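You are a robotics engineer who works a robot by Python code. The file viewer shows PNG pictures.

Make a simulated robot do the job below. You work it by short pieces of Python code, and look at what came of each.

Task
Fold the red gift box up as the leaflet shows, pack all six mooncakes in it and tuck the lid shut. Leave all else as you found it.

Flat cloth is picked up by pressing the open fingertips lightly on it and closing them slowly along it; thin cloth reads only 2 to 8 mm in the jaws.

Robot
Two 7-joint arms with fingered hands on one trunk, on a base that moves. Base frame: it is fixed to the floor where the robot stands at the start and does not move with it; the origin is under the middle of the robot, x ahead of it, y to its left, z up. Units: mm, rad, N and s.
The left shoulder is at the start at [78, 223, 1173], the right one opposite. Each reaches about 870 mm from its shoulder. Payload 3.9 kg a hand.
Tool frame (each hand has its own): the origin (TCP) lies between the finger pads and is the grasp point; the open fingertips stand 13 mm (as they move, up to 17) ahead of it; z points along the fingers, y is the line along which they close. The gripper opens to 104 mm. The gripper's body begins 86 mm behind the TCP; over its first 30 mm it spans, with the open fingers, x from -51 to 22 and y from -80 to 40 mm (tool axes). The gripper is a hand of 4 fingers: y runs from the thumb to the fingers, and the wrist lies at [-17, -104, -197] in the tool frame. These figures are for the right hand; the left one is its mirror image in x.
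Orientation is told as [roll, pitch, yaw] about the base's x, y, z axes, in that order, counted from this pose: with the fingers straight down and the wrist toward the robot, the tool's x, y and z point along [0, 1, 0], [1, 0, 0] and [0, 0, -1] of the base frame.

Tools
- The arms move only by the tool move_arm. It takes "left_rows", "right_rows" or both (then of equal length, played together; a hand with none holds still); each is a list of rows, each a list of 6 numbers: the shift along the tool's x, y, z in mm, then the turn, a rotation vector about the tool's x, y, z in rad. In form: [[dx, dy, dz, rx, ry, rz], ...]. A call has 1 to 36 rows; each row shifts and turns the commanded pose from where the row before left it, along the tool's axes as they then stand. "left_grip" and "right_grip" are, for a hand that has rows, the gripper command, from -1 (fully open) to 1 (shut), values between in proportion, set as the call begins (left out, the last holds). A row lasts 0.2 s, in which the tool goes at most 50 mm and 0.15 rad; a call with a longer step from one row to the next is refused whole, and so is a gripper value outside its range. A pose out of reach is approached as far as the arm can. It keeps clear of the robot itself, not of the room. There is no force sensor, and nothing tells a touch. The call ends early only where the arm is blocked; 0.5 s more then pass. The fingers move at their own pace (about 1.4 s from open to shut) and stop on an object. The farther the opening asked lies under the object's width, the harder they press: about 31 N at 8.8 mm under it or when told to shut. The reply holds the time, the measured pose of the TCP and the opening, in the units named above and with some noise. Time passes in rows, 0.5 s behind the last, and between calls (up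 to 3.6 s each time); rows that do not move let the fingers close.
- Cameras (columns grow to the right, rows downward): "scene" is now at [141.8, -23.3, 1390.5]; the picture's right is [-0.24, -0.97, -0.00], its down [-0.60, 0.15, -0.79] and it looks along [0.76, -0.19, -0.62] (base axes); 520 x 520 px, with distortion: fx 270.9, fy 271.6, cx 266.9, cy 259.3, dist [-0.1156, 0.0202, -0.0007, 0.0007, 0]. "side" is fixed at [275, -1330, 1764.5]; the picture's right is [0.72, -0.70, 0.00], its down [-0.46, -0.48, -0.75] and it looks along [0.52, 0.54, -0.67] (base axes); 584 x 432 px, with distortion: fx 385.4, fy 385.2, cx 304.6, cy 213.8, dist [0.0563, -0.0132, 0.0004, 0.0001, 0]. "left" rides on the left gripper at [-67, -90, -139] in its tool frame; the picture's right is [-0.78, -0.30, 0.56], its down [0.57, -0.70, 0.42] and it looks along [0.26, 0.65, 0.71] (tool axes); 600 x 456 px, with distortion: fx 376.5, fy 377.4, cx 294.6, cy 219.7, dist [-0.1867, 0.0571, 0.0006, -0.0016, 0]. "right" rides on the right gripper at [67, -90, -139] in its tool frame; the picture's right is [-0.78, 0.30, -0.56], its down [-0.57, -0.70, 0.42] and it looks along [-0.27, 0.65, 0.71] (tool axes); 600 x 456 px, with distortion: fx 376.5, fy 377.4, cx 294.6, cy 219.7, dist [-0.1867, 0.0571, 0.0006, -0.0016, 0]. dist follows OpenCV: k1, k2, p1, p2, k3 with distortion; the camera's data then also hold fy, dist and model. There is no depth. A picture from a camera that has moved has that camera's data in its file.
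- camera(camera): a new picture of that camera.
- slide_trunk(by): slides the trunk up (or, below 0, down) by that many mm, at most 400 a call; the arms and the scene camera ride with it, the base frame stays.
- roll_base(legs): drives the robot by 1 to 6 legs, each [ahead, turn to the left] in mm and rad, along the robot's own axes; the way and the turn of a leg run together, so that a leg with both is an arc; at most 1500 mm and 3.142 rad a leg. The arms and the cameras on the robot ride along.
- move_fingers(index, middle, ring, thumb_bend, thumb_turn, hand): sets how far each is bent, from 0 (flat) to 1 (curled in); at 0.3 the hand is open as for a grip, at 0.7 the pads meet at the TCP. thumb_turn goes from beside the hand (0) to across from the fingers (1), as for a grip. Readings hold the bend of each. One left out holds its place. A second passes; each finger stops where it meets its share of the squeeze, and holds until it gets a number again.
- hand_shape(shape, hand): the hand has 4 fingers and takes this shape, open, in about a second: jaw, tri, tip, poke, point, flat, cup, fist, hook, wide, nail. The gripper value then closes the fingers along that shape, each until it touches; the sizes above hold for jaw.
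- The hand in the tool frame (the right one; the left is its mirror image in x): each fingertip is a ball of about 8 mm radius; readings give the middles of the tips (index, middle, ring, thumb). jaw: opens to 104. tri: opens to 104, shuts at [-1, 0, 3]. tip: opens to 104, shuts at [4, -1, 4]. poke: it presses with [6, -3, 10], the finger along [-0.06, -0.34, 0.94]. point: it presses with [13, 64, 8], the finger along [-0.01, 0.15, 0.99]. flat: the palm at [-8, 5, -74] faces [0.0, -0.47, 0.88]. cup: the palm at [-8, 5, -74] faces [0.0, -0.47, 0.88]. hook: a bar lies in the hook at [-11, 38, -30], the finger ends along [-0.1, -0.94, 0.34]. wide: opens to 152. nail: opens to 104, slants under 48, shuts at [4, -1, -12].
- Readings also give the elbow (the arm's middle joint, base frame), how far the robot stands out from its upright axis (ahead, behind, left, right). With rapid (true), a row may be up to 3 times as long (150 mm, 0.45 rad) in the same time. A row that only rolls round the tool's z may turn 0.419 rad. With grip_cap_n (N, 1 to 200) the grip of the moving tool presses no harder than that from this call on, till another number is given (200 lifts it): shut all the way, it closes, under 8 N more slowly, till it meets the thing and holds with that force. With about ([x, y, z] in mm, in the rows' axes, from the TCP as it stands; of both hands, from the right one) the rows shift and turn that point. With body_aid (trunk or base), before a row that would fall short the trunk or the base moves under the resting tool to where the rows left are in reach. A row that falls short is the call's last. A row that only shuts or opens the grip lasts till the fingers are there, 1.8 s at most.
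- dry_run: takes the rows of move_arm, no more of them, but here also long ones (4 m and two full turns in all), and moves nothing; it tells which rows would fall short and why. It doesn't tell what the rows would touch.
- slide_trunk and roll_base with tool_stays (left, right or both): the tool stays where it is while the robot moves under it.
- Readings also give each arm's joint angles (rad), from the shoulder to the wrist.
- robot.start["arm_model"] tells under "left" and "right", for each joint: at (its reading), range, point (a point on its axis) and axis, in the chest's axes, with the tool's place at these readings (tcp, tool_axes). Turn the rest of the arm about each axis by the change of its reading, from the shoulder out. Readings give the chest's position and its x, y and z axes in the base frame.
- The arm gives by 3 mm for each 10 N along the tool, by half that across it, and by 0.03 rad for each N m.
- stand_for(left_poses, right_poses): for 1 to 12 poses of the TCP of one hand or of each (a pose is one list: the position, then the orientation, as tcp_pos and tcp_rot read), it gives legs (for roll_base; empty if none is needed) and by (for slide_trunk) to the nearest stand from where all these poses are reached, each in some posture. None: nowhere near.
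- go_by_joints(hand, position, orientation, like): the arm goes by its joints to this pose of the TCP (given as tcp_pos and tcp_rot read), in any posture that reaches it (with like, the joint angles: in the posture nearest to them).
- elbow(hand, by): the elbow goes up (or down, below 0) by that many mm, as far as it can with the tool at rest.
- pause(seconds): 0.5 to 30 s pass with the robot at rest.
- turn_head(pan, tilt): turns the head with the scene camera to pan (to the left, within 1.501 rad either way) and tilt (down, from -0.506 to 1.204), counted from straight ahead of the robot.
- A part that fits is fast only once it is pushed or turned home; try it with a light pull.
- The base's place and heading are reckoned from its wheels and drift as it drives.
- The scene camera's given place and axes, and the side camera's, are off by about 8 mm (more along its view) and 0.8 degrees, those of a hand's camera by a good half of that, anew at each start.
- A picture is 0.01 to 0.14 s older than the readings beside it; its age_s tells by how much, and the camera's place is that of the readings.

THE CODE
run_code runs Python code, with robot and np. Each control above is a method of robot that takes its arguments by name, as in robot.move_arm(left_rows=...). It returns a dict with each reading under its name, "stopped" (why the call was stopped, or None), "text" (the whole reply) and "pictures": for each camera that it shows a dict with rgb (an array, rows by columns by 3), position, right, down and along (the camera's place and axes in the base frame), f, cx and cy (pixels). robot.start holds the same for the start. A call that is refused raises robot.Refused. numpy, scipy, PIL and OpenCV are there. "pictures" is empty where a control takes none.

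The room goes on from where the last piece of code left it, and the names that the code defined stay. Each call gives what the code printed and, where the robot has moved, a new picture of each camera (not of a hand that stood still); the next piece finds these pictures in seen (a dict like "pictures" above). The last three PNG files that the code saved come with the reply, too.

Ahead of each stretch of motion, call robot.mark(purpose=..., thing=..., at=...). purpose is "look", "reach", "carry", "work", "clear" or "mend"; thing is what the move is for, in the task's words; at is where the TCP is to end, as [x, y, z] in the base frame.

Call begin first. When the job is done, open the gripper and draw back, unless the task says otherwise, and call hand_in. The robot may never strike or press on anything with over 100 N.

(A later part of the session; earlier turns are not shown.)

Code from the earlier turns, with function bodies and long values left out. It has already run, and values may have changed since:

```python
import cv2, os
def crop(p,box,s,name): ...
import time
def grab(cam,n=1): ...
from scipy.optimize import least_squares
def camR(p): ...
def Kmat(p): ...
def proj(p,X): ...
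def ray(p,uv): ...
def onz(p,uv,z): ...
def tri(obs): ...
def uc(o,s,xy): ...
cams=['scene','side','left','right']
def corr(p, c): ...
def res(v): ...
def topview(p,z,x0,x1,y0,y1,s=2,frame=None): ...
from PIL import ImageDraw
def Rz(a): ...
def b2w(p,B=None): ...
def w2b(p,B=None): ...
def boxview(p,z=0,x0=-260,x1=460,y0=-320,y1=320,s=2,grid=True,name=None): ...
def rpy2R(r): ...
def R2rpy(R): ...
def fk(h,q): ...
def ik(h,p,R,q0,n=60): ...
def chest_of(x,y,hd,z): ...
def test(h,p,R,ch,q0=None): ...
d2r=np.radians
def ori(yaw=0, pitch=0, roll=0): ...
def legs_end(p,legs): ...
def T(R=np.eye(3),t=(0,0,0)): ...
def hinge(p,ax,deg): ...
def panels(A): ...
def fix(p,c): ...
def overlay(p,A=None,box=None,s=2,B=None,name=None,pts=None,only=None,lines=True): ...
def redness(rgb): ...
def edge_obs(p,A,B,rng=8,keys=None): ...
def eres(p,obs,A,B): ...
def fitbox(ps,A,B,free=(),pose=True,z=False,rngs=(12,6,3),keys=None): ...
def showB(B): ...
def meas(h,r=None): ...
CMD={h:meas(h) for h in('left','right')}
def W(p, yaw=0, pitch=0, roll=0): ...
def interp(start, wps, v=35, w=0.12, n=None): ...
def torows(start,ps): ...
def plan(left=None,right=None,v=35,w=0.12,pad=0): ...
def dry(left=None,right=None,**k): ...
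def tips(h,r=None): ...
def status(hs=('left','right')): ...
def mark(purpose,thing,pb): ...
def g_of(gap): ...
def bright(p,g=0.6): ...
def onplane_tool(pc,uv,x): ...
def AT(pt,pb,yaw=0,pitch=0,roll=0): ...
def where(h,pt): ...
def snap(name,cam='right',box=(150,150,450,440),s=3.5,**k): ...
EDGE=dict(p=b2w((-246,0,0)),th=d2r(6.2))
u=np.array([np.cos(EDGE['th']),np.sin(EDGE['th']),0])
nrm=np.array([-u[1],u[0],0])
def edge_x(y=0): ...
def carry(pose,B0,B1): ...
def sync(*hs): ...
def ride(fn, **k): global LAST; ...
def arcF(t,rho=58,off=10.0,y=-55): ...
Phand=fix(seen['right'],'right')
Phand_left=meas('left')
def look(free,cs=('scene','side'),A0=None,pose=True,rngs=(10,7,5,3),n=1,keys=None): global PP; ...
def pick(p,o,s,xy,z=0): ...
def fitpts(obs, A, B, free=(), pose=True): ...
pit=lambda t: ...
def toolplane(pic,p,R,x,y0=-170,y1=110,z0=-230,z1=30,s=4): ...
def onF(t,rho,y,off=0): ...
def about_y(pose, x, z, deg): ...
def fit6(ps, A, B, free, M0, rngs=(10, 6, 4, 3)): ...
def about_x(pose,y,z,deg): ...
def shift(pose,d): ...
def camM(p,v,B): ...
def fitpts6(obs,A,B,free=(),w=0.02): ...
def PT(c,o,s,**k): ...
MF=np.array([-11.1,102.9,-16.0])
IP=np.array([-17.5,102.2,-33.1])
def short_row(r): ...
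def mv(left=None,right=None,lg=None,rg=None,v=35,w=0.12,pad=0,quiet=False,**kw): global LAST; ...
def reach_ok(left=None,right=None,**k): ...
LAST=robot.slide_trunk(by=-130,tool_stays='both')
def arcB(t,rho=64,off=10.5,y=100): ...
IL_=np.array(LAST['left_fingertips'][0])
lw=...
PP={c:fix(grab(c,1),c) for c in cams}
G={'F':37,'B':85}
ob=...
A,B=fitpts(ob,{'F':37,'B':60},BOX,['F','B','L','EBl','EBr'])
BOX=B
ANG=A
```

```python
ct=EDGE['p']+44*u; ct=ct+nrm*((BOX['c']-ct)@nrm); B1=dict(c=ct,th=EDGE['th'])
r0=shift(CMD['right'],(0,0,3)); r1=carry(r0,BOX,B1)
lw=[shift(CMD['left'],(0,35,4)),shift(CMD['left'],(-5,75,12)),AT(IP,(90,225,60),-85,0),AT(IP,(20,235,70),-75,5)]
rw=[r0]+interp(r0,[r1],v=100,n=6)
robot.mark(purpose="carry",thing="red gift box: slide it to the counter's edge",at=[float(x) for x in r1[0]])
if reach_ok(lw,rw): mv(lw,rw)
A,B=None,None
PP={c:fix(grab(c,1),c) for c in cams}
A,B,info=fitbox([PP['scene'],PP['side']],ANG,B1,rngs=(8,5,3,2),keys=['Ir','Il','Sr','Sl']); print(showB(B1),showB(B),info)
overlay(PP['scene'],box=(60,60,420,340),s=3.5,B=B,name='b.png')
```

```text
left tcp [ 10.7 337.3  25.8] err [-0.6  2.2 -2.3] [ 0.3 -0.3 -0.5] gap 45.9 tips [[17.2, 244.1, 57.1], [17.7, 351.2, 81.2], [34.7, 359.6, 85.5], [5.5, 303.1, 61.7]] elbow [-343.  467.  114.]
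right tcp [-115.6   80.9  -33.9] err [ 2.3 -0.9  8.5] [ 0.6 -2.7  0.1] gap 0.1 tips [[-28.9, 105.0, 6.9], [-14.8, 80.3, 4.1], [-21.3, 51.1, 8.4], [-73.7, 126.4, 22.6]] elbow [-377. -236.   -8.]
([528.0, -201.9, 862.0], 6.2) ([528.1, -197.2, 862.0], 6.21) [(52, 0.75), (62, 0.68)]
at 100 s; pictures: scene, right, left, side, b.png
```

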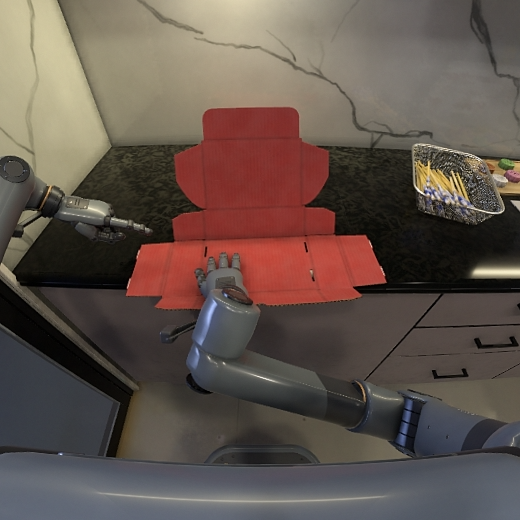

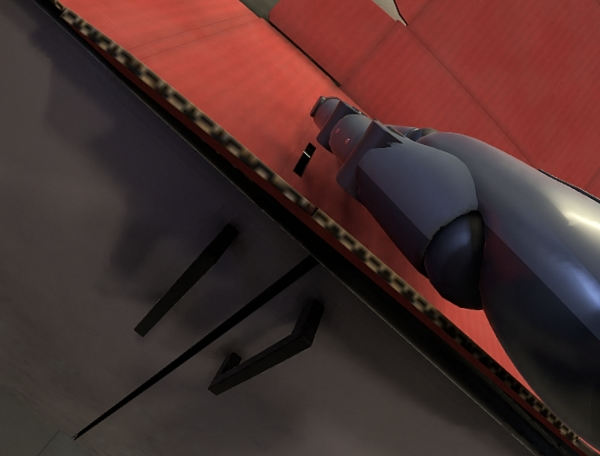

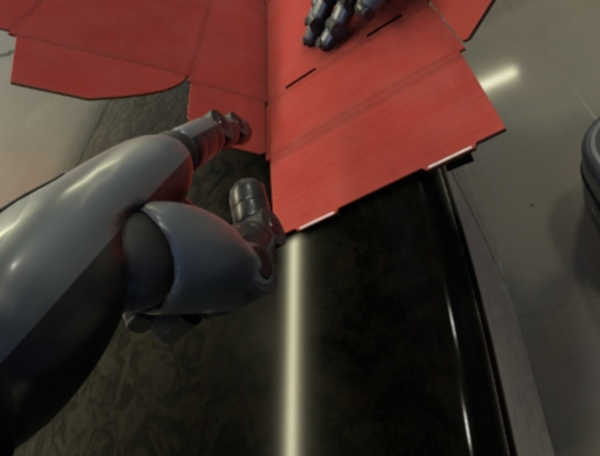

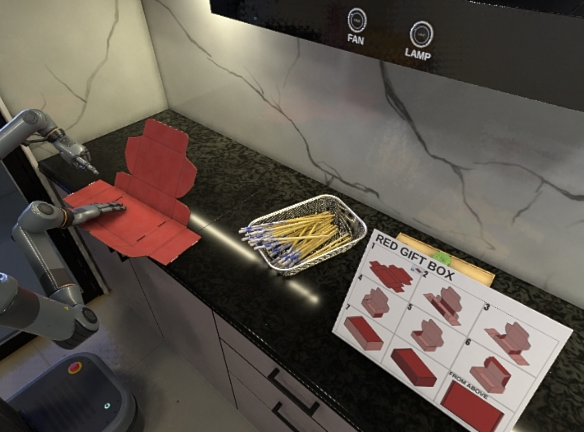

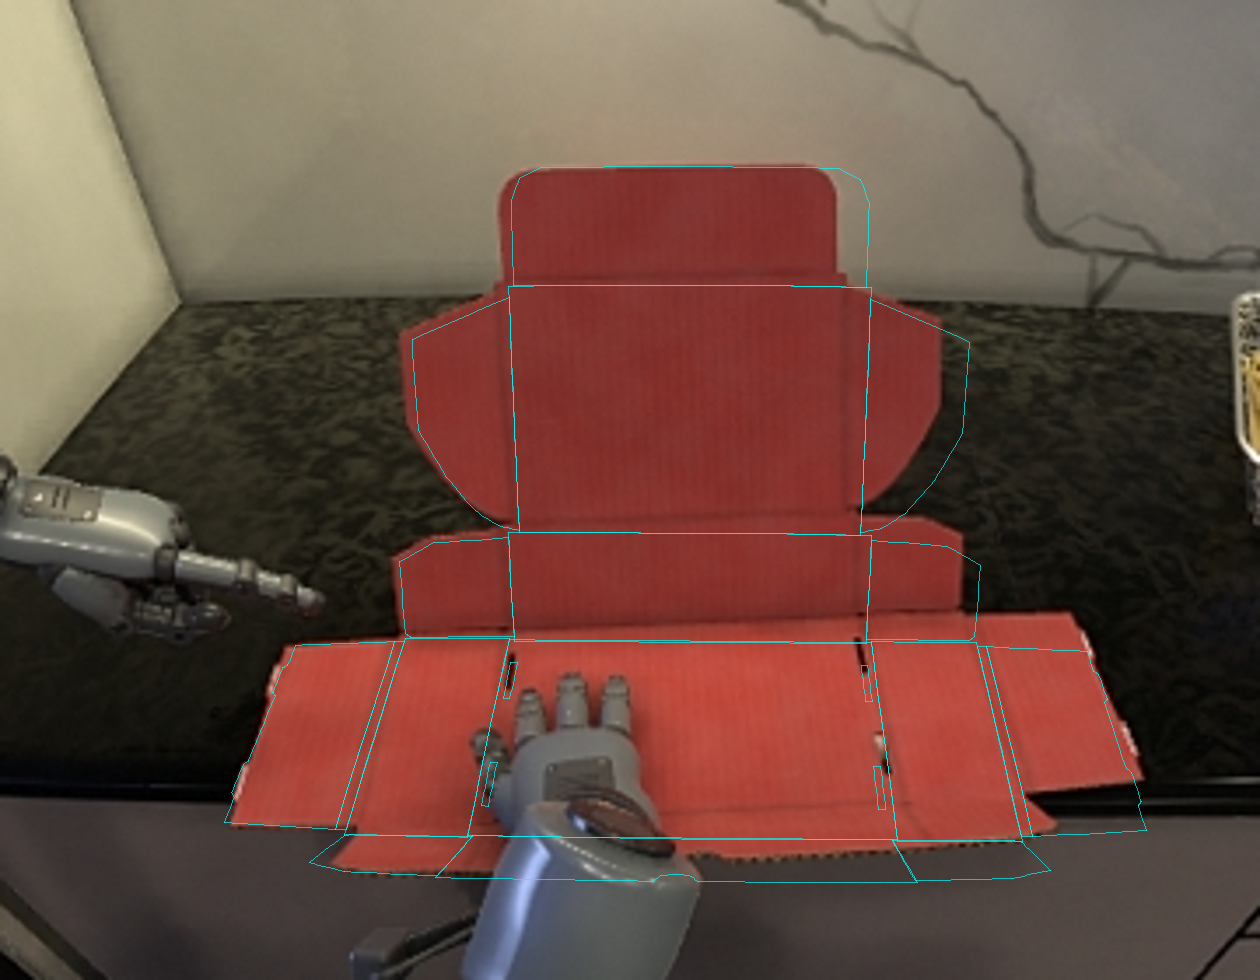

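```python
from scipy.optimize import minimize
def redmask(p):
    f=p['rgb'].astype(np.float32); r_=f[...,0]; gb=np.maximum(f[...,1],f[...,2])
    return np.clip((r_-1.45*gb-8)/22,0,1)
def render(p,Pn,B,roi,ss=3):
    im=np.zeros(((roi[3]-roi[1])*ss,(roi[2]-roi[0])*ss),np.uint8)
    for k,v in Pn.items():
        if k.startswith('slot'): continue
        v2=np.stack([v,(v+np.roll(v,-1,0))/2],1).reshape(-1,3)
        uv=(proj(p,b2w(v2,B))+0.5-roi[:2])*ss-0.5
        cv2.fillPoly(im,[np.round(uv*16).astype(np.int32)],255,shift=4)
    return cv2.resize(im,(roi[2]-roi[0],roi[3]-roi[1]),interpolation=cv2.INTER_AREA).astype(np.float32)/255
def silfit(A,B,free=(),cs=('scene','side'),pose=True,wn=0.3,step=8,verbose=True):
    D=[]
    for c in cs:
        p=PP[c]; uv=proj(p,b2w(np.concatenate(list(panels(A).values())),B)); H,Wd=p['rgb'].shape[:2]
        roi=np.array([max(0,int(uv[:,0].min())-28),max(0,int(uv[:,1].min())-28),min(Wd,int(uv[:,0].max())+28),min(H,int(uv[:,1].max())+28)])
        D.append((p,roi,redmask(p)[roi[1]:roi[3],roi[0]:roi[2]]))
    k0=3 if pose else 0
    def mk(v):
        A2={**A,**{k:A.get(k,0)+v[k0+i] for i,k in enumerate(free)}}
        return A2,(dict(c=B['c']+np.array([v[0],v[1],0]),th=B['th']+v[2]/200) if pose else B)
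    def cost(v):
        A2,B2=mk(v); Pn=panels(A2); t=0
        for p,roi,m in D:
            d=m-render(p,Pn,B2,roi); t+=d[d>0].sum()-wn*d[d<0].sum()
        return t+0.01*np.sum(v[k0:]**2)
    n=k0+len(free); v=np.zeros(n)
    for st in(step,step/3):
        s=minimize(cost,v,method='Nelder-Mead',options=dict(initial_simplex=np.r_[[v],v+st*np.eye(n)],xatol=0.15,fatol=0.5,maxfev=60*n)); v=s.x
    A2,B2=mk(v)
    if verbose: print({k:round(float(x),1) for k,x in A2.items()},showB(B2),'cost',round(s.fun))
    return A2,B2
t=time.time(); A,B=silfit(ANG,B1,['F','B']); print(time.time()-t)
BOX=B; ANG=A; status(); print('edge',[edge_x(y) for y in(-260,0,260)])
overlay(PP['scene'],box=(60,60,420,340),s=3.5,name='b.png'); overlay(bright(PP['left']),s=2,name='a.png')
```

```text
{'F': 36.2, 'B': 57.7, 'L': 0.4, 'EBl': 1.9, 'EBr': -0.7} ([545.2, -196.9, 862.0], 10.38) cost 1629
1.1054177284240723
left tcp [ 42.5 331.8  25.8] err [-0.6  2.2 -2.3] [ 0.3 -0.3 -0.5] gap 45.9 tips [[48.9, 238.6, 57.1], [49.6, 345.7, 81.2], [66.6, 354.1, 85.5], [37.4, 297.7, 61.7]] elbow [-311.  462.  114.]
right tcp [-84.   75.5 -33.9] err [ 2.3 -0.9  8.5] [ 0.6 -2.7  0.1] gap 0.1 tips [[2.8, 99.6, 6.9], [16.8, 74.8, 4.1], [10.4, 45.7, 8.4], [-42.0, 121.1, 22.6]] elbow [-345. -241.   -8.]
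edge [np.float64(-80.77840036990489), np.float64(-61.76299984522732), np.float64(-42.747599320549746)]
at 100 s; pictures: b.png, a.png
```

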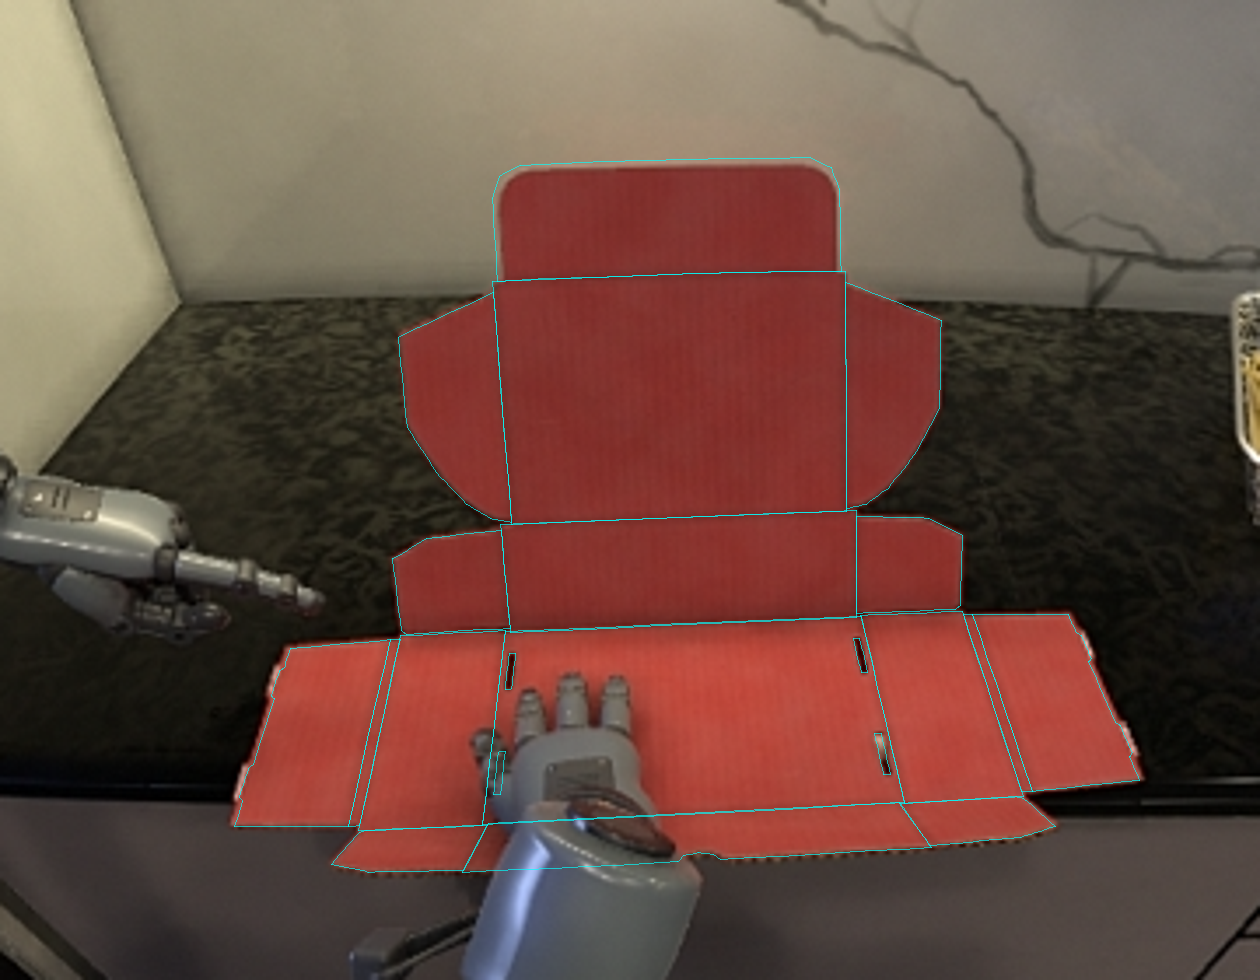

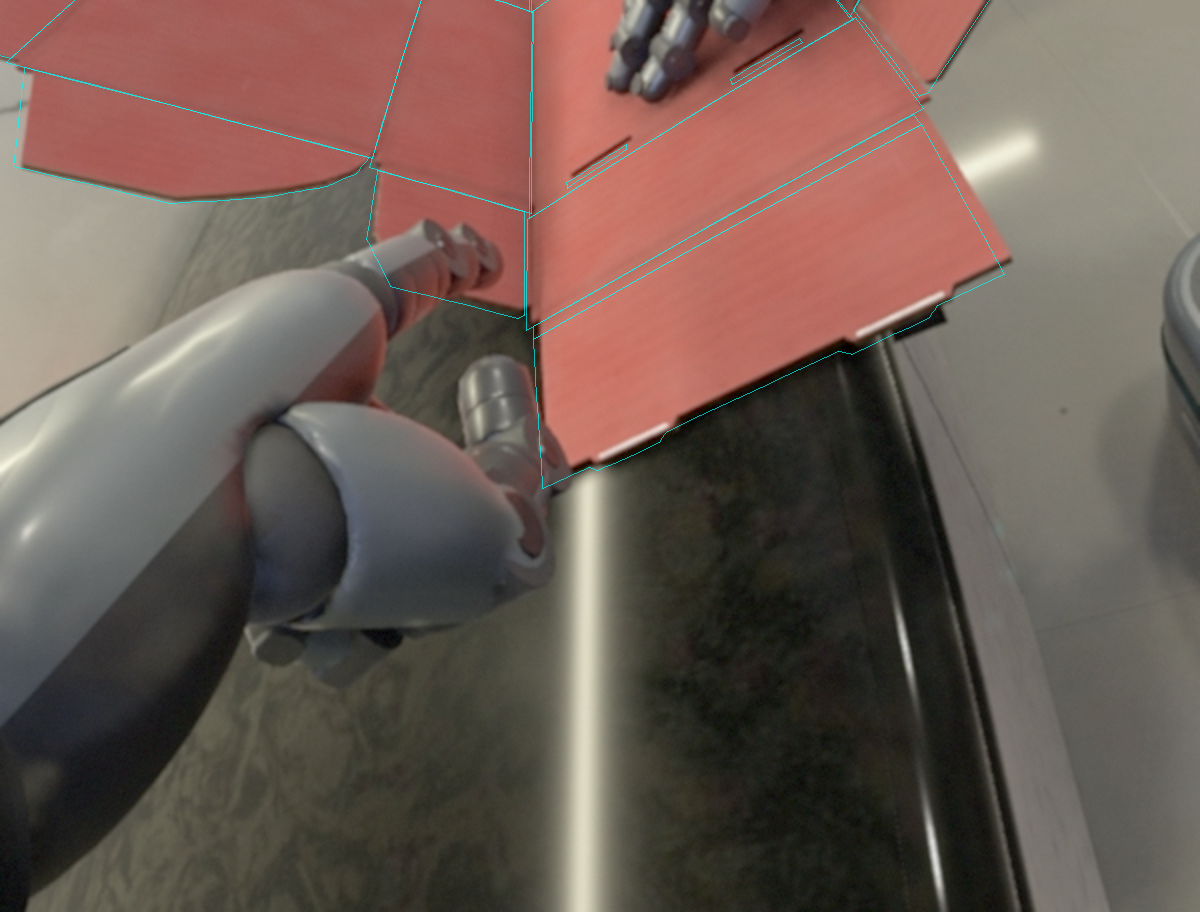

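```python
IP=np.array([-17.0,98.0,-27.0])
Rh=AT(MF,(35,22,-12),80,6)
L0=AT(IP,arcF(25,58,11,28),-35,30)
mark("reach","red gift box: hold its floor, index under the front wall",w2b(L0[0]))
ride(robot.slide_trunk,by=100); sync('left','right'); status()
lw=[AT(IP,(-110,190,130),-55,18),AT(IP,(-175,70,60),-38,28),AT(IP,(-160,32,14),-35,30),L0+(14,)]
rw=[AT(MF,(28,40,95),45,6),AT(MF,(35,22,35),80,6),AT(MF,(35,22,12),80,6)+(12,),Rh+(8,)]
if reach_ok(lw,rw): mv(lw,rw)
PP={c:fix(grab(c,1),c) for c in cams}; A,B=silfit(ANG,BOX,['F','B'])
```

```text
None [30.8, -269.4, 0.12] [30.7, -269.2, 1221.0]
left tcp [ 43.3 331.7 123.9] err [0. 0. 0.] [0. 0. 0.] gap 45.9 tips [[49.8, 238.4, 155.1], [50.5, 345.5, 179.3], [67.5, 353.9, 183.6], [38.2, 297.5, 159.8]] elbow [-310.  458.  212.]
right tcp [-87.   75.3  56.1] err [0. 0. 0.] [0. 0. 0.] gap 0.1 tips [[2.0, 101.4, 92.7], [15.8, 74.1, 89.8], [10.0, 46.2, 93.3], [-42.2, 121.3, 110.0]] elbow [-349. -239.   91.]
left hand would fall short: row 8, 9, 10, 11, 12, 13, 14, 15, 16 (row 8: joint 4, 5 at its end (1 is at the shoulder); short by 11.0 mm and 0.017 rad; another posture of the arm reaches the last pose; with body_aid the robot looks for a place from which the rows are in reach)
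left fingertips at the last pose, as now bent (base frame): [[405.0, -195.0, 875.0], [322.0, -126.0, 851.0], [325.0, -106.0, 853.0], [355.0, -168.0, 852.0]]
right fingertips at the last pose, as now bent (base frame): [[547.0, -178.0, 858.0], [575.0, -167.0, 854.0], [603.0, -175.0, 858.0], [524.0, -219.0, 877.0]]
{'F': 36.3, 'B': 57.4, 'L': 0.4, 'EBl': 1.9, 'EBr': -0.7} ([542.5, -197.7, 862.0], 10.76) cost 1797
at 102 s; pictures: scene, right, left, side
```

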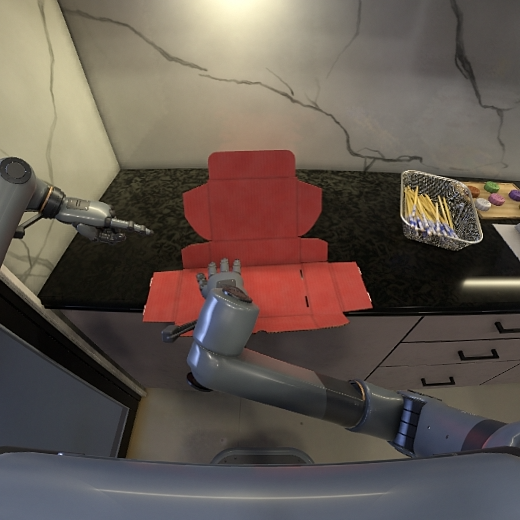

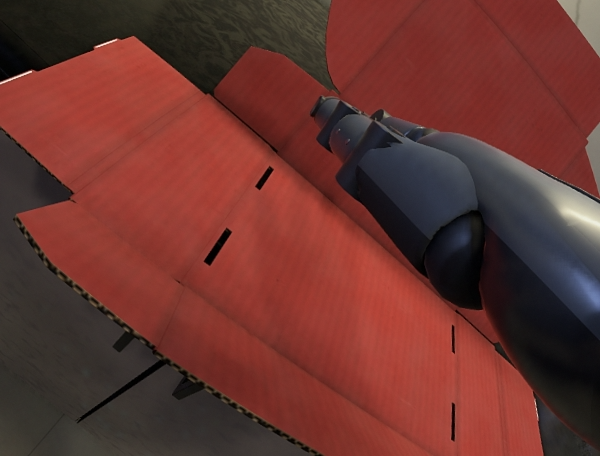

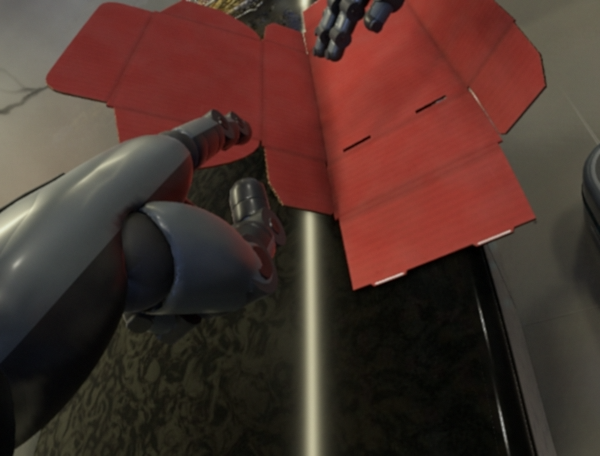

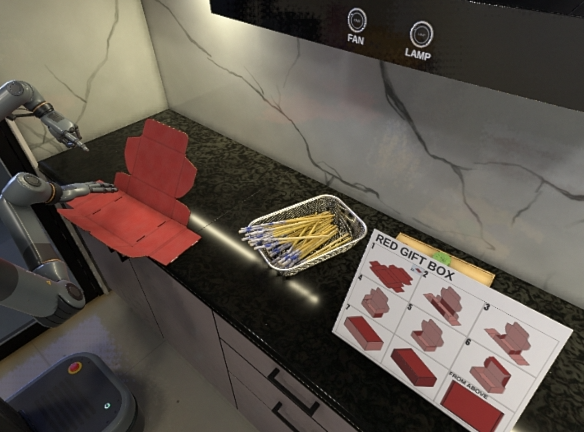

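```python
BOX=B; ANG=A
def seg(a,b,r0,r1,n=4): return [(np.array(a,float)+(np.array(b,float)-np.array(a,float))*t,r0+(r1-r0)*t) for t in np.linspace(0,1,n)]
def finger(mcp,tip,L):
    mcp=np.array(mcp,float); tip=np.array(tip,float)
    def pts(v):
        a=[v[0],v[0]-v[1],v[0]-1.8*v[1]]; P=[mcp[1:]]
        for l,t in zip(L,a): P.append(P[-1]+l*np.array([np.sin(t),np.cos(t)]))
        return np.array(P)
    v=least_squares(lambda v:pts(v)[-1]-tip[1:],[0.4,0.6],bounds=([-1,-0.1],[1.3,2])).x; P=pts(v); P[-1]=tip[1:]
    xs=np.linspace(mcp[0],tip[0],4); return np.c_[xs,P]
def handmodel(ft,h):
    s=1 if h=='right' else -1; ft=np.array(ft,float)*[s,1,1]; out=[]
    for n,m,L,t in(('index',(12,33,-78),(45,25,16),ft[0]),('middle',(-11,36,-76),(48,27,17),ft[1]),('ring',(-34,31,-80),(46,26,16),ft[2])):
        P=finger(m,t,L)
        out+=[(n,)+x for x in seg(P[0],P[1],11,10.5)+seg(P[1],P[2],10.5,9,3)]+[(n+'tip',)+x for x in seg(P[2],P[3],9,8,3)]
    t=ft[3]; c=np.array([8,-25,-92.])
    if t[0]>30: M,I=np.array([33,8,-70.]),np.array([42,36,-57.])
    else:
        def tp(v):
            a=[v[0],v[0]+v[1],v[0]+2*v[1]+0.1]; P=[c[1:]]
            for l,x in zip((46,31,22),a): P.append(P[-1]+l*np.array([np.sin(x),np.cos(x)]))
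            return np.array(P)
        v=least_squares(lambda v:tp(v)[-1]-t[1:],[-0.3,0.3],bounds=([-1.3,-0.1],[1,1.5])).x; P=tp(v)
        M=np.r_[(c[0]+t[0])/2,P[1]]; I=np.r_[t[0],P[2]]
    out+=[('thenar',)+x for x in seg(c,M,16,13)]+[('thumb',)+x for x in seg(M,I,12,9.5)]+[('thumbtip',)+x for x in seg(I,t,9.5,8,3)]
    for x in(8,-12,-34): out+=[('palm',)+q for q in seg((x,22,-82),(x*0.6-6,-45,-110),15,19,5)]
    out+=[('ring_w',np.array([-17,-62,-135.]),35),('wrist',np.array([-17,-84,-170.]),46),('wrist',np.array([-17,-104,-197.]),52),('camera',np.array([70,-98,-147.]),22),('camera',np.array([35,-95,-160.]),12)]
    return [o[0] for o in out],np.array([o[1] for o in out])*[s,1,1],np.array([o[2] for o in out])
def polydist(X,V):
    n=np.cross(V[1]-V[0],V[2]-V[0]); k=2
    while np.linalg.norm(n)<50 and k<len(V)-1: k+=1; n=np.cross(V[1]-V[0],V[k]-V[0])
    n/=np.linalg.norm(n); e1=(V[1]-V[0])/np.linalg.norm(V[1]-V[0]); e2=np.cross(n,e1)
    q=np.c_[(V-V[0])@e1,(V-V[0])@e2].astype(np.float32); x=np.c_[(X-V[0])@e1,(X-V[0])@e2]; h=(X-V[0])@n
    d=np.array([max(0,-cv2.pointPolygonTest(q,(float(a),float(b)),True)) for a,b in x]); return np.hypot(d,h)-1.3
def clear(HM,pose,A,lim=6,other=None,skip=()):
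    nm_,C,Rr=HM; X=w2b(pose[0]+C@pose[1].T); res={}
    for k,V in panels(A).items():
        if k.startswith('slot') or k in skip: continue
        d=polydist(X,V)-Rr
        for n_,dd in zip(nm_,d):
            if dd<lim: res[(n_,k)]=min(res.get((n_,k),99),dd)
    ex=np.array([edge_x(y) for y in X[:,1]]); d=np.hypot(np.maximum(ex-X[:,0],0),np.maximum(X[:,2]+1.5,0))-Rr
    for n_,dd in zip(nm_,d):
        if dd<lim: res[(n_,'counter')]=min(res.get((n_,'counter'),99),dd)
    if other:
        n2,C2,R2=other[0]; X2=w2b(other[1][0]+C2@other[1][1].T); D=np.linalg.norm(X[:,None]-X2[None],axis=2)-Rr[:,None]-R2[None]
        i,j=np.unravel_index(D.argmin(),D.shape)
        if D[i,j]<lim+8: res[(nm_[i],'other '+n2[j])]=D[i,j]
    return ', '.join('%s/%s %.0f'%(a,b,d) for (a,b),d in sorted(res.items(),key=lambda x:x[1]))
def drawhand(p,HM,pose,name,box=None,s=2):
    im=overlay(bright(p),box=box,s=s,lines=False); d=ImageDraw.Draw(im,'RGBA'); X=pose[0]+HM[1]@pose[1].T; uv=(proj(p,X)+0.5-np.array((box or (0,0))[:2]))*s
    rr=HM[2]*p['f']/((X-p['position'])@p['along'])*s
    for (a,b),r_ in zip(uv,rr):
        if 0<r_<400: d.ellipse([a-r_,b-r_,a+r_,b+r_],outline=(0,255,0,140))
    im.save(name)
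HL=handmodel(LAST['left_fingertips'],'left'); HR=handmodel([[15.5,96,-23],[-11,105,-19],[-38.5,96,-23],[41.1,55.9,-47]],'right')
drawhand(PP['scene'],HL,meas('left'),'a.png',box=(0,130,200,290),s=6)
drawhand(Phand,handmodel([[-11.1,42.4,4.0],[11.2,43.2,4.5],[33.4,43.2,-0.1],[0.4,-44.3,3.7]],'left'),Phand_left,'b.png',box=(100,0,350,290),s=4)
Rh=AT(MF,(35,22,-12),80,6); Rh_act=AT([-11,105,-19],(35,22,8),80,9.5)
for yaw in(-45,-55):
  print('yaw',yaw)
  for t,pt in((36,20),(60,14),(90,4),(115,-6),(132,-12)):
    print(t,clear(HL,AT(IP,arcF(t,59,10,28),yaw,pt),{**ANG,'F':t},other=(HR,Rh_act)))
print(clear(HR,Rh_act,{**ANG,'F':132}))
```

```text
yaw -45
36 index/F -2, indextip/F -2, ring/F 6
60 index/F 1, indextip/F 1
90 indextip/F 4
115 indextip/F 3
132 indextip/F 3
yaw -55
36 ring/EFl -8, ring/F -8, index/F -4, indextip/F -3, palm/EFl -2, palm/F -1, middle/F 5
60 ring/F -4, ring/EFl -2, index/F -0, indextip/F -0
90 indextip/F 3, ring/F 4, index/F 5, ring/EFl 6
115 indextip/F 3
132 indextip/F 2
thenar/F -5, thumb/F -4, middletip/floor -1, indextip/floor 1, ringtip/floor 1, thumbtip/F 1, middletip/counter 2, indextip/counter 4, ringtip/counter 4
at 102 s; pictures: a.png, b.png
```

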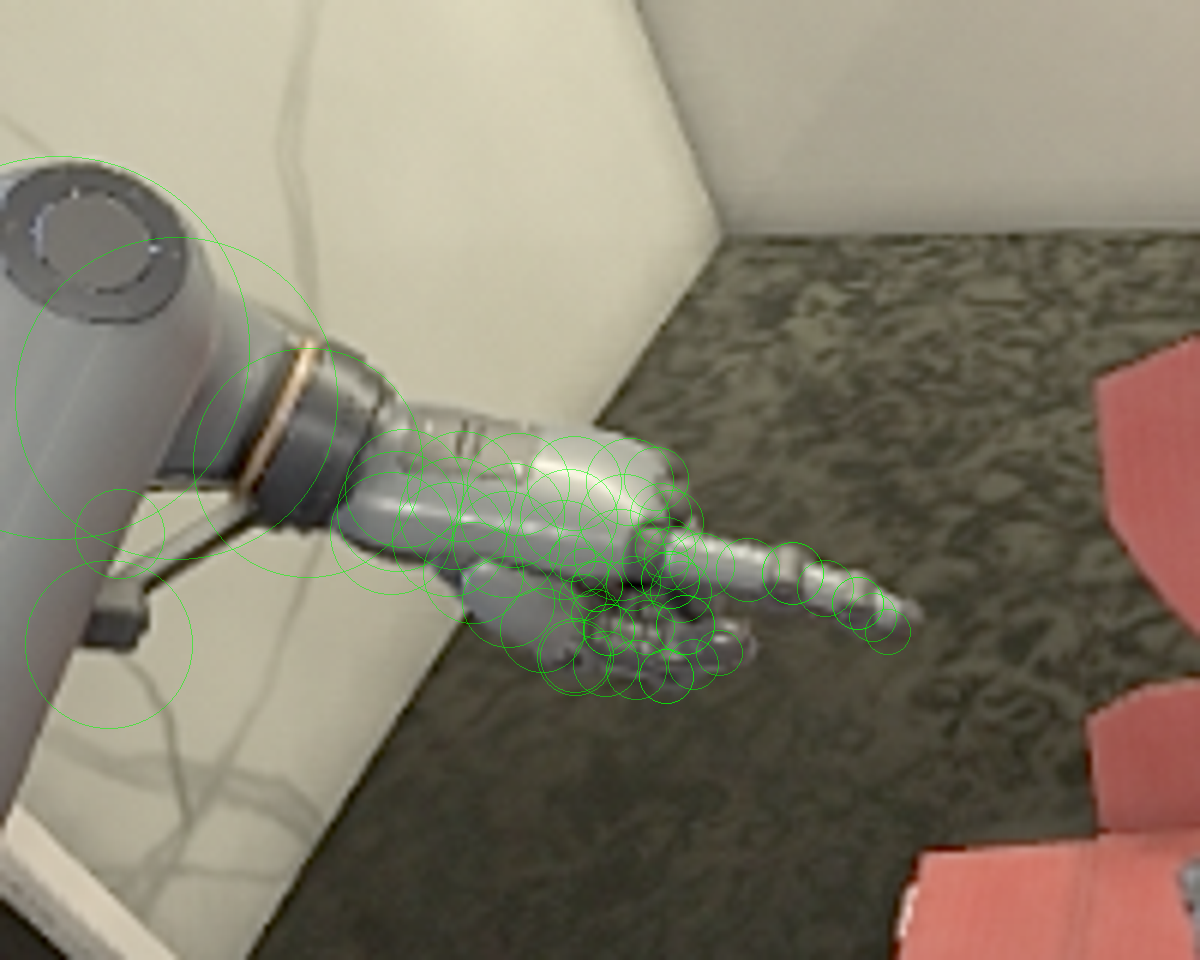

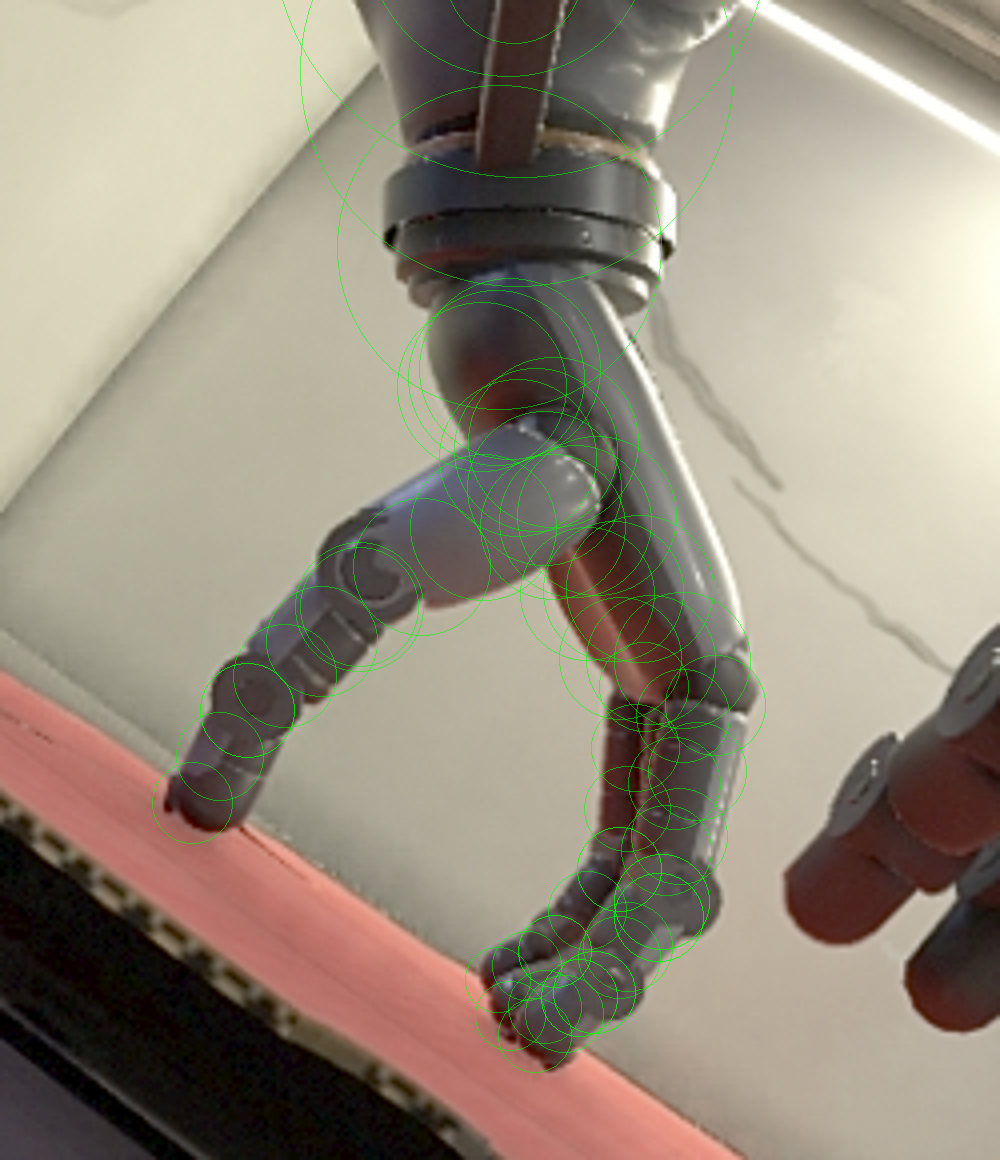

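```python
HL=handmodel([IP]+LAST['left_fingertips'][1:],'left')
Rh=AT(MF,(41,22,-12),85,6); print(clear(HR,AT([-11,105,-19],(41,22,8),85,9.5),{**ANG,'F':132}))
L0=AT(IP,arcF(26,59,11,28),-46,22)
lw=[AT(IP,(-100,190,90),-62,12),AT(IP,(-168,80,30),-50,20),AT(IP,(-160,40,10),-46,22),L0+(14,)]
rw=[AT(MF,(30,40,80),45,6),AT(MF,(41,22,35),85,6),AT(MF,(41,22,12),85,6)+(12,),Rh+(8,)]
for p_ in interp(CMD['left'],lw): print(w2b(p_[0]+p_[1]@IP).round(),clear(HL,p_,ANG))
if reach_ok(lw,rw): 
    mv(lw,rw)
    PP={c:fix(grab(c,1),c) for c in cams}; A,B=silfit(ANG,BOX,['F','B'])
```

```text
middletip/floor -1, indextip/floor 1, ringtip/floor 1, middletip/counter 2, indextip/counter 4, ringtip/counter 4
[ 29. 227. 147.] 
[  4. 219. 136.] 
[-22. 212. 124.] 
[-48. 204. 113.] 
[-74. 197. 101.] 
[-100.  190.   90.] 
[-113.  168.   78.] 
[-127.  146.   66.] 
[-140.  124.   54.] indextip/F 3, indextip/EFl 5
[-154.  102.   42.] 
[-168.   80.   30.] 
[-164.   60.   20.] 
[-160.   40.   10.] 
[-148.   34.   13.] 
[-137.   28.   16.] 
left tcp [-180.8   97.   -44.1] err [-0.1 -0.9  1.7] [-0.2 -0.4 -0.1] gap 46.5 tips [[-137.8, 28.2, 15.7], [-192.5, 124.5, 5.1], [-181.2, 140.1, 8.8], [-177.0, 73.8, -0.2]] elbow [-576.  411.  165.]
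right tcp [ 20.7 -76.1 -31.5] err [-0.5  1.2  7.2] [ 2.  -0.4 -0.3] gap 0.1 tips [[11.9, 17.3, 7.3], [40.9, 27.5, 7.6], [68.0, 13.6, 7.5], [-16.2, -23.6, 22.4]] elbow [-286. -371.  190.]
{'F': 31.8, 'B': 51.9, 'L': 0.4, 'EBl': 1.9, 'EBr': -0.7} ([549.8, -206.1, 862.0], 15.99) cost 2056
at 107 s; pictures: scene, right, left, side
```

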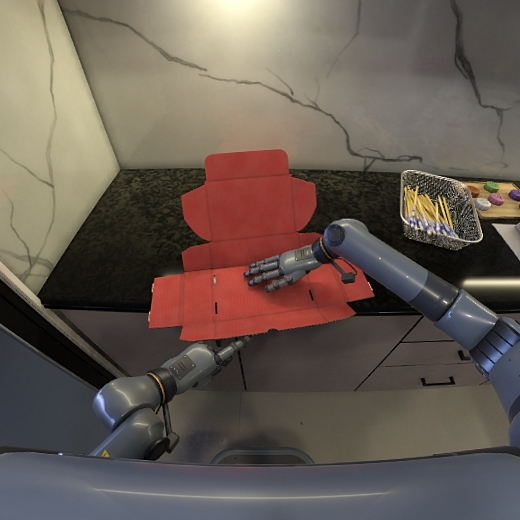

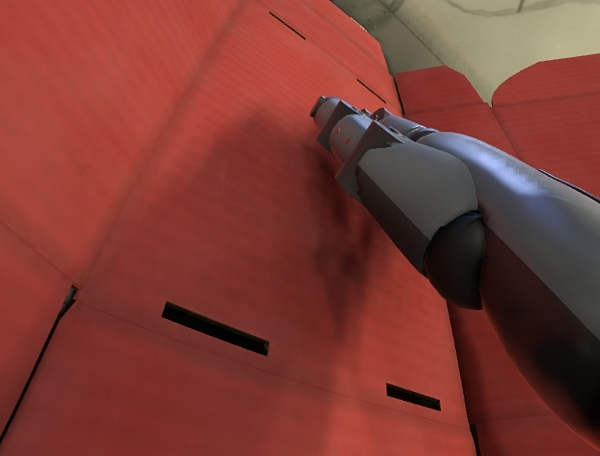

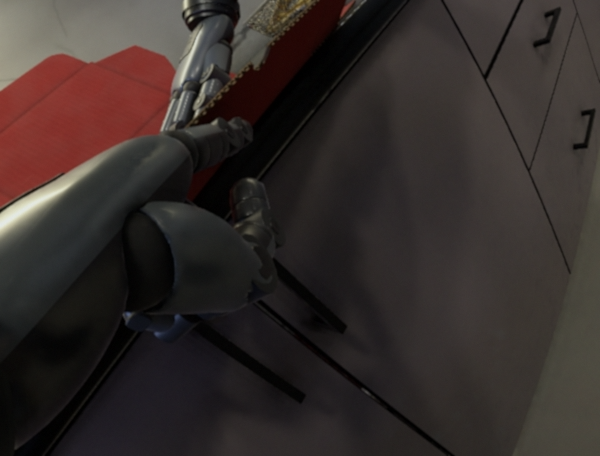

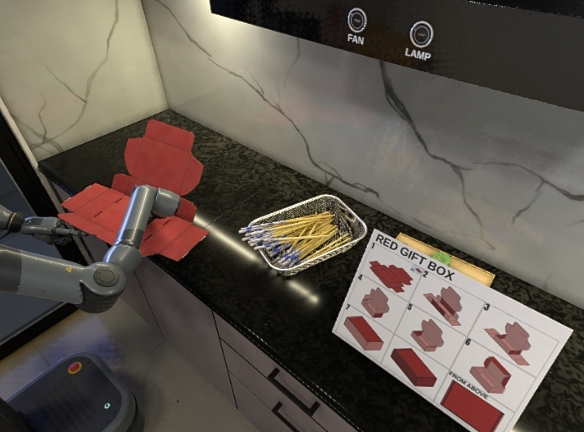

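```python
A,B=silfit(A,B,['F','B','L'])
overlay(PP['scene'],A,B=B,box=(100,120,420,380),s=3.5,name='a.png');overlay(PP['side'],A,B=B,box=(20,80,240,280),s=5,name='b.png'); overlay(bright(PP['right']),A,B=B,s=2,name='c.png')
```

```text
{'F': 31.8, 'B': 51.9, 'L': 0.4, 'EBl': 1.9, 'EBr': -0.7} ([549.8, -206.1, 862.0], 15.99) cost 2056
at 107 s; pictures: a.png, b.png, c.png
```

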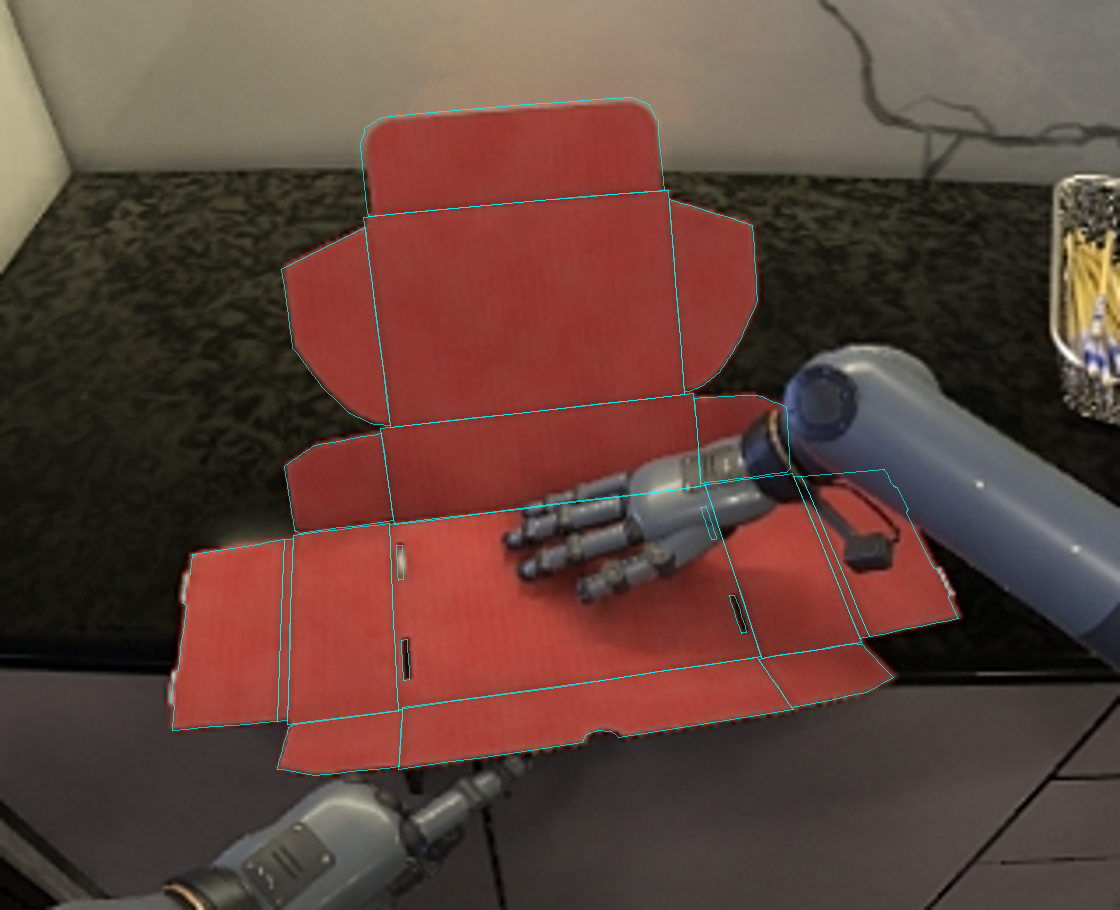

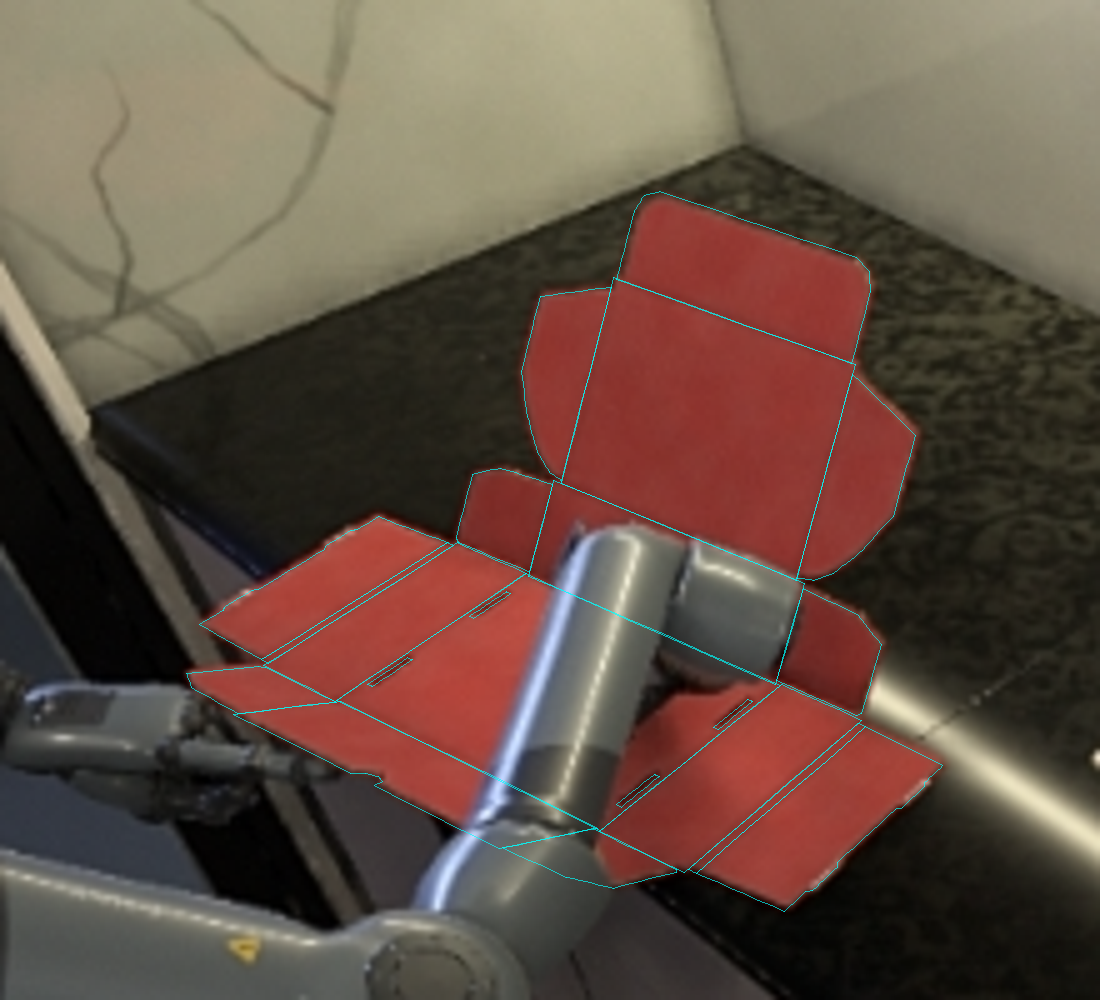

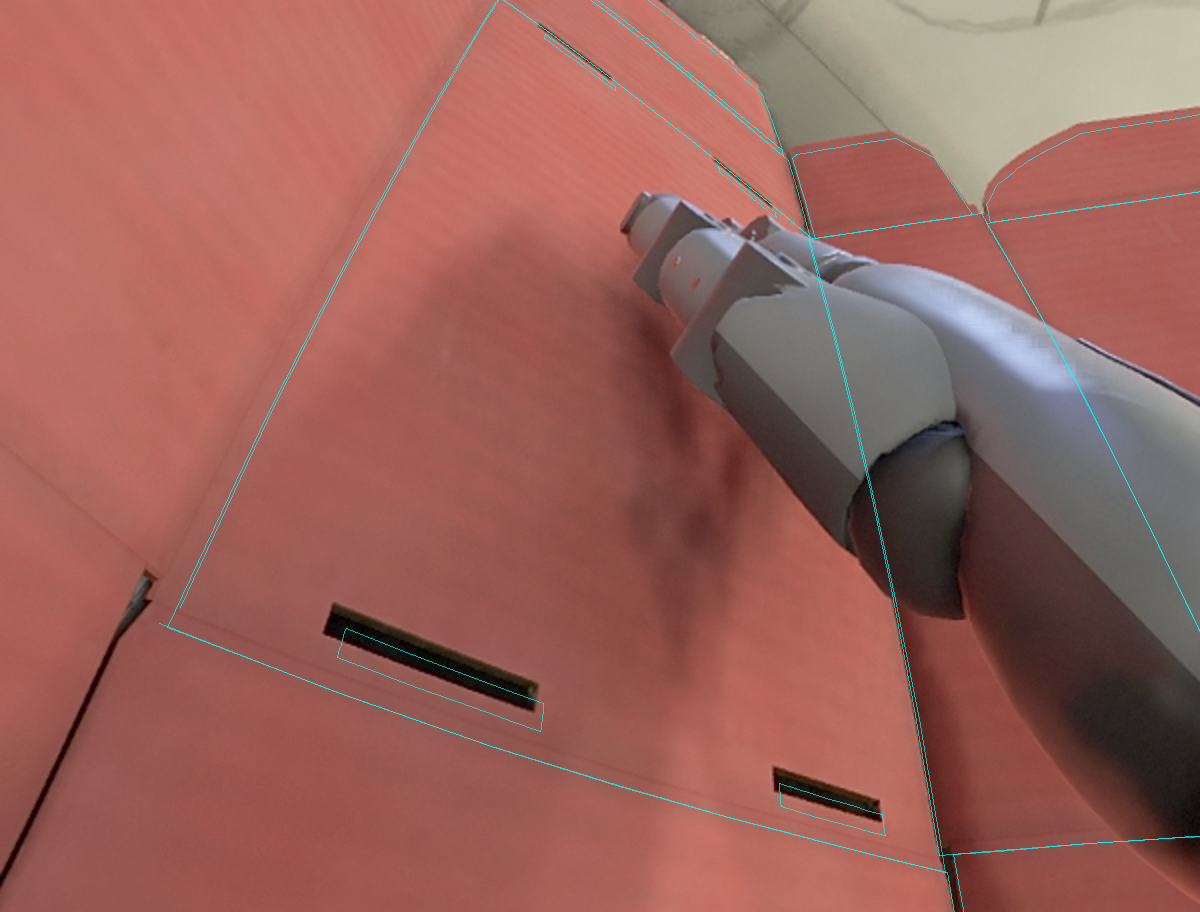

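```python
BOX=B; ANG=A; status(); print('edge',[edge_x(y) for y in(-260,0,260)])
Rm_=meas('right')
for t in(125,132,140): print(t,clear(HR,Rm_,{**ANG,'F':t}))
yF=36
seqF=[(30,21),(42,18),(54,15),(66,11),(78,7),(90,4),(102,-1),(114,-6),(126,-10),(138,-13)]
lw=[AT(IP,arcF(t,60,10,yF),-48,pt) for t,pt in seqF]
for (t,pt),p_ in zip(seqF,lw): print(t,clear(HL,p_,{**ANG,'F':t},other=(HR,Rm_)))
print(reach_ok(lw))
```

```text
left tcp [-176.   123.2  -44.1] err [-0.2 -0.9  1.7] [-0.2 -0.4 -0.1] gap 46.5 tips [[-139.4, 50.8, 15.7], [-185.0, 151.6, 5.1], [-172.3, 166.2, 8.8], [-174.3, 99.7, -0.2]] elbow [-541.  472.  165.]
right tcp [  8.9 -67.6 -31.5] err [-0.4  1.2  7.2] [ 2.  -0.4 -0.3] gap 0.1 tips [[8.7, 26.2, 7.3], [38.5, 33.8, 7.6], [64.3, 17.4, 7.5], [-23.1, -12.0, 22.4]] elbow [-324. -333.  190.]
edge [np.float64(-111.00674369598019), np.float64(-66.13697376581803), np.float64(-21.267203835655856)]
125 middletip/floor -7, indextip/floor -5, middletip/counter -5, ringtip/floor -4, indextip/counter -2, ringtip/counter -2, middle/floor 5
132 middletip/floor -7, indextip/floor -5, middletip/counter -5, ringtip/floor -4, indextip/counter -2, ringtip/counter -2, thenar/F -1, thumb/F 0, middle/floor 5
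140 thenar/F -11, thumb/F -9, middletip/floor -7, indextip/floor -5, middletip/counter -5, ringtip/floor -4, indextip/counter -2, thumbtip/F -2, ringtip/counter -2, middle/floor 5
30 index/F -7, indextip/F -7, ring/EFl 2, ring/F 3
42 index/F -5, indextip/F -5, ring/EFl 5, ring/F 5
54 index/F -2, indextip/F -2
66 index/F -0, indextip/F -0
78 indextip/F 1, index/F 2
90 indextip/F 2, index/F 5
102 indextip/F 2
114 indextip/F 2
126 indextip/F 2
138 indextip/F 2
True
at 107 s; pictures: scene, side
```

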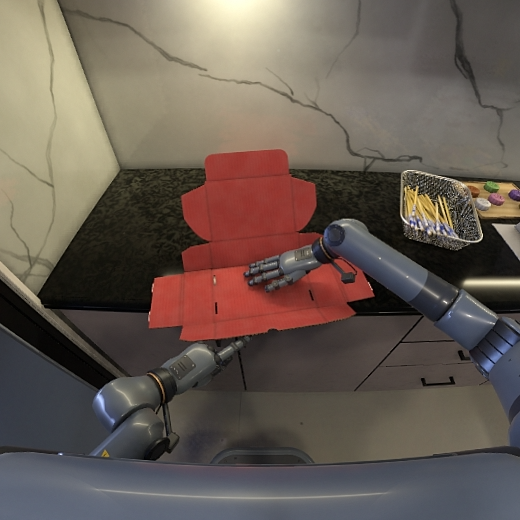

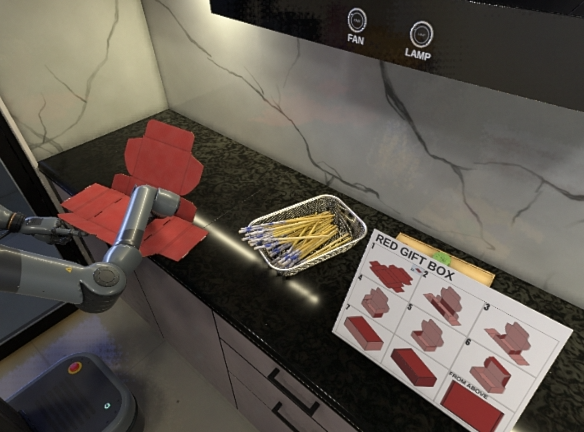

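```python
lw=[AT(IP,arcF(t,60,10,np.interp(t,[30,80],[47,38])),-48,pt) for t,pt in seqF]
mark("work","red gift box: fold up the front wall",w2b(lw[-1][0]))
mv(lw); status(['right'])
PP={c:fix(grab(c,1),c) for c in cams}; A,B=silfit({**ANG,'F':125},BOX,['F','B'])
overlay(PP['scene'],A,B=B,box=(100,120,420,380),s=3.5,name='a.png');overlay(bright(PP['left']),A,B=B,s=2,name='c.png')
```

```text
left tcp [-98.5 123.7  47.8] err [-2.1 -1.2  4.5] [-0.8 -0.6 -0.8] gap 41.0 tips [[-50.7, 45.3, 45.5], [-87.0, 127.3, 104.1], [-73.2, 140.5, 108.9], [-81.5, 84.3, 73.1]] elbow [-176.  440.  496.]
right tcp [  8.7 -65.3 -30.7] err [-0.6  3.6  8. ] [ 2.9 -0.5 -0.2] gap 0.1 tips [[8.5, 25.8, 6.5], [38.1, 32.7, 5.8], [63.3, 18.2, 6.3], [-23.7, -10.4, 23.8]] elbow [-324. -331.  192.]
{'F': 130.7, 'B': 51.6, 'L': 0.4, 'EBl': 1.9, 'EBr': -0.7} ([549.0, -207.4, 862.0], 15.9) cost 2825
at 112 s; pictures: scene, left, side, a.png, c.png
```

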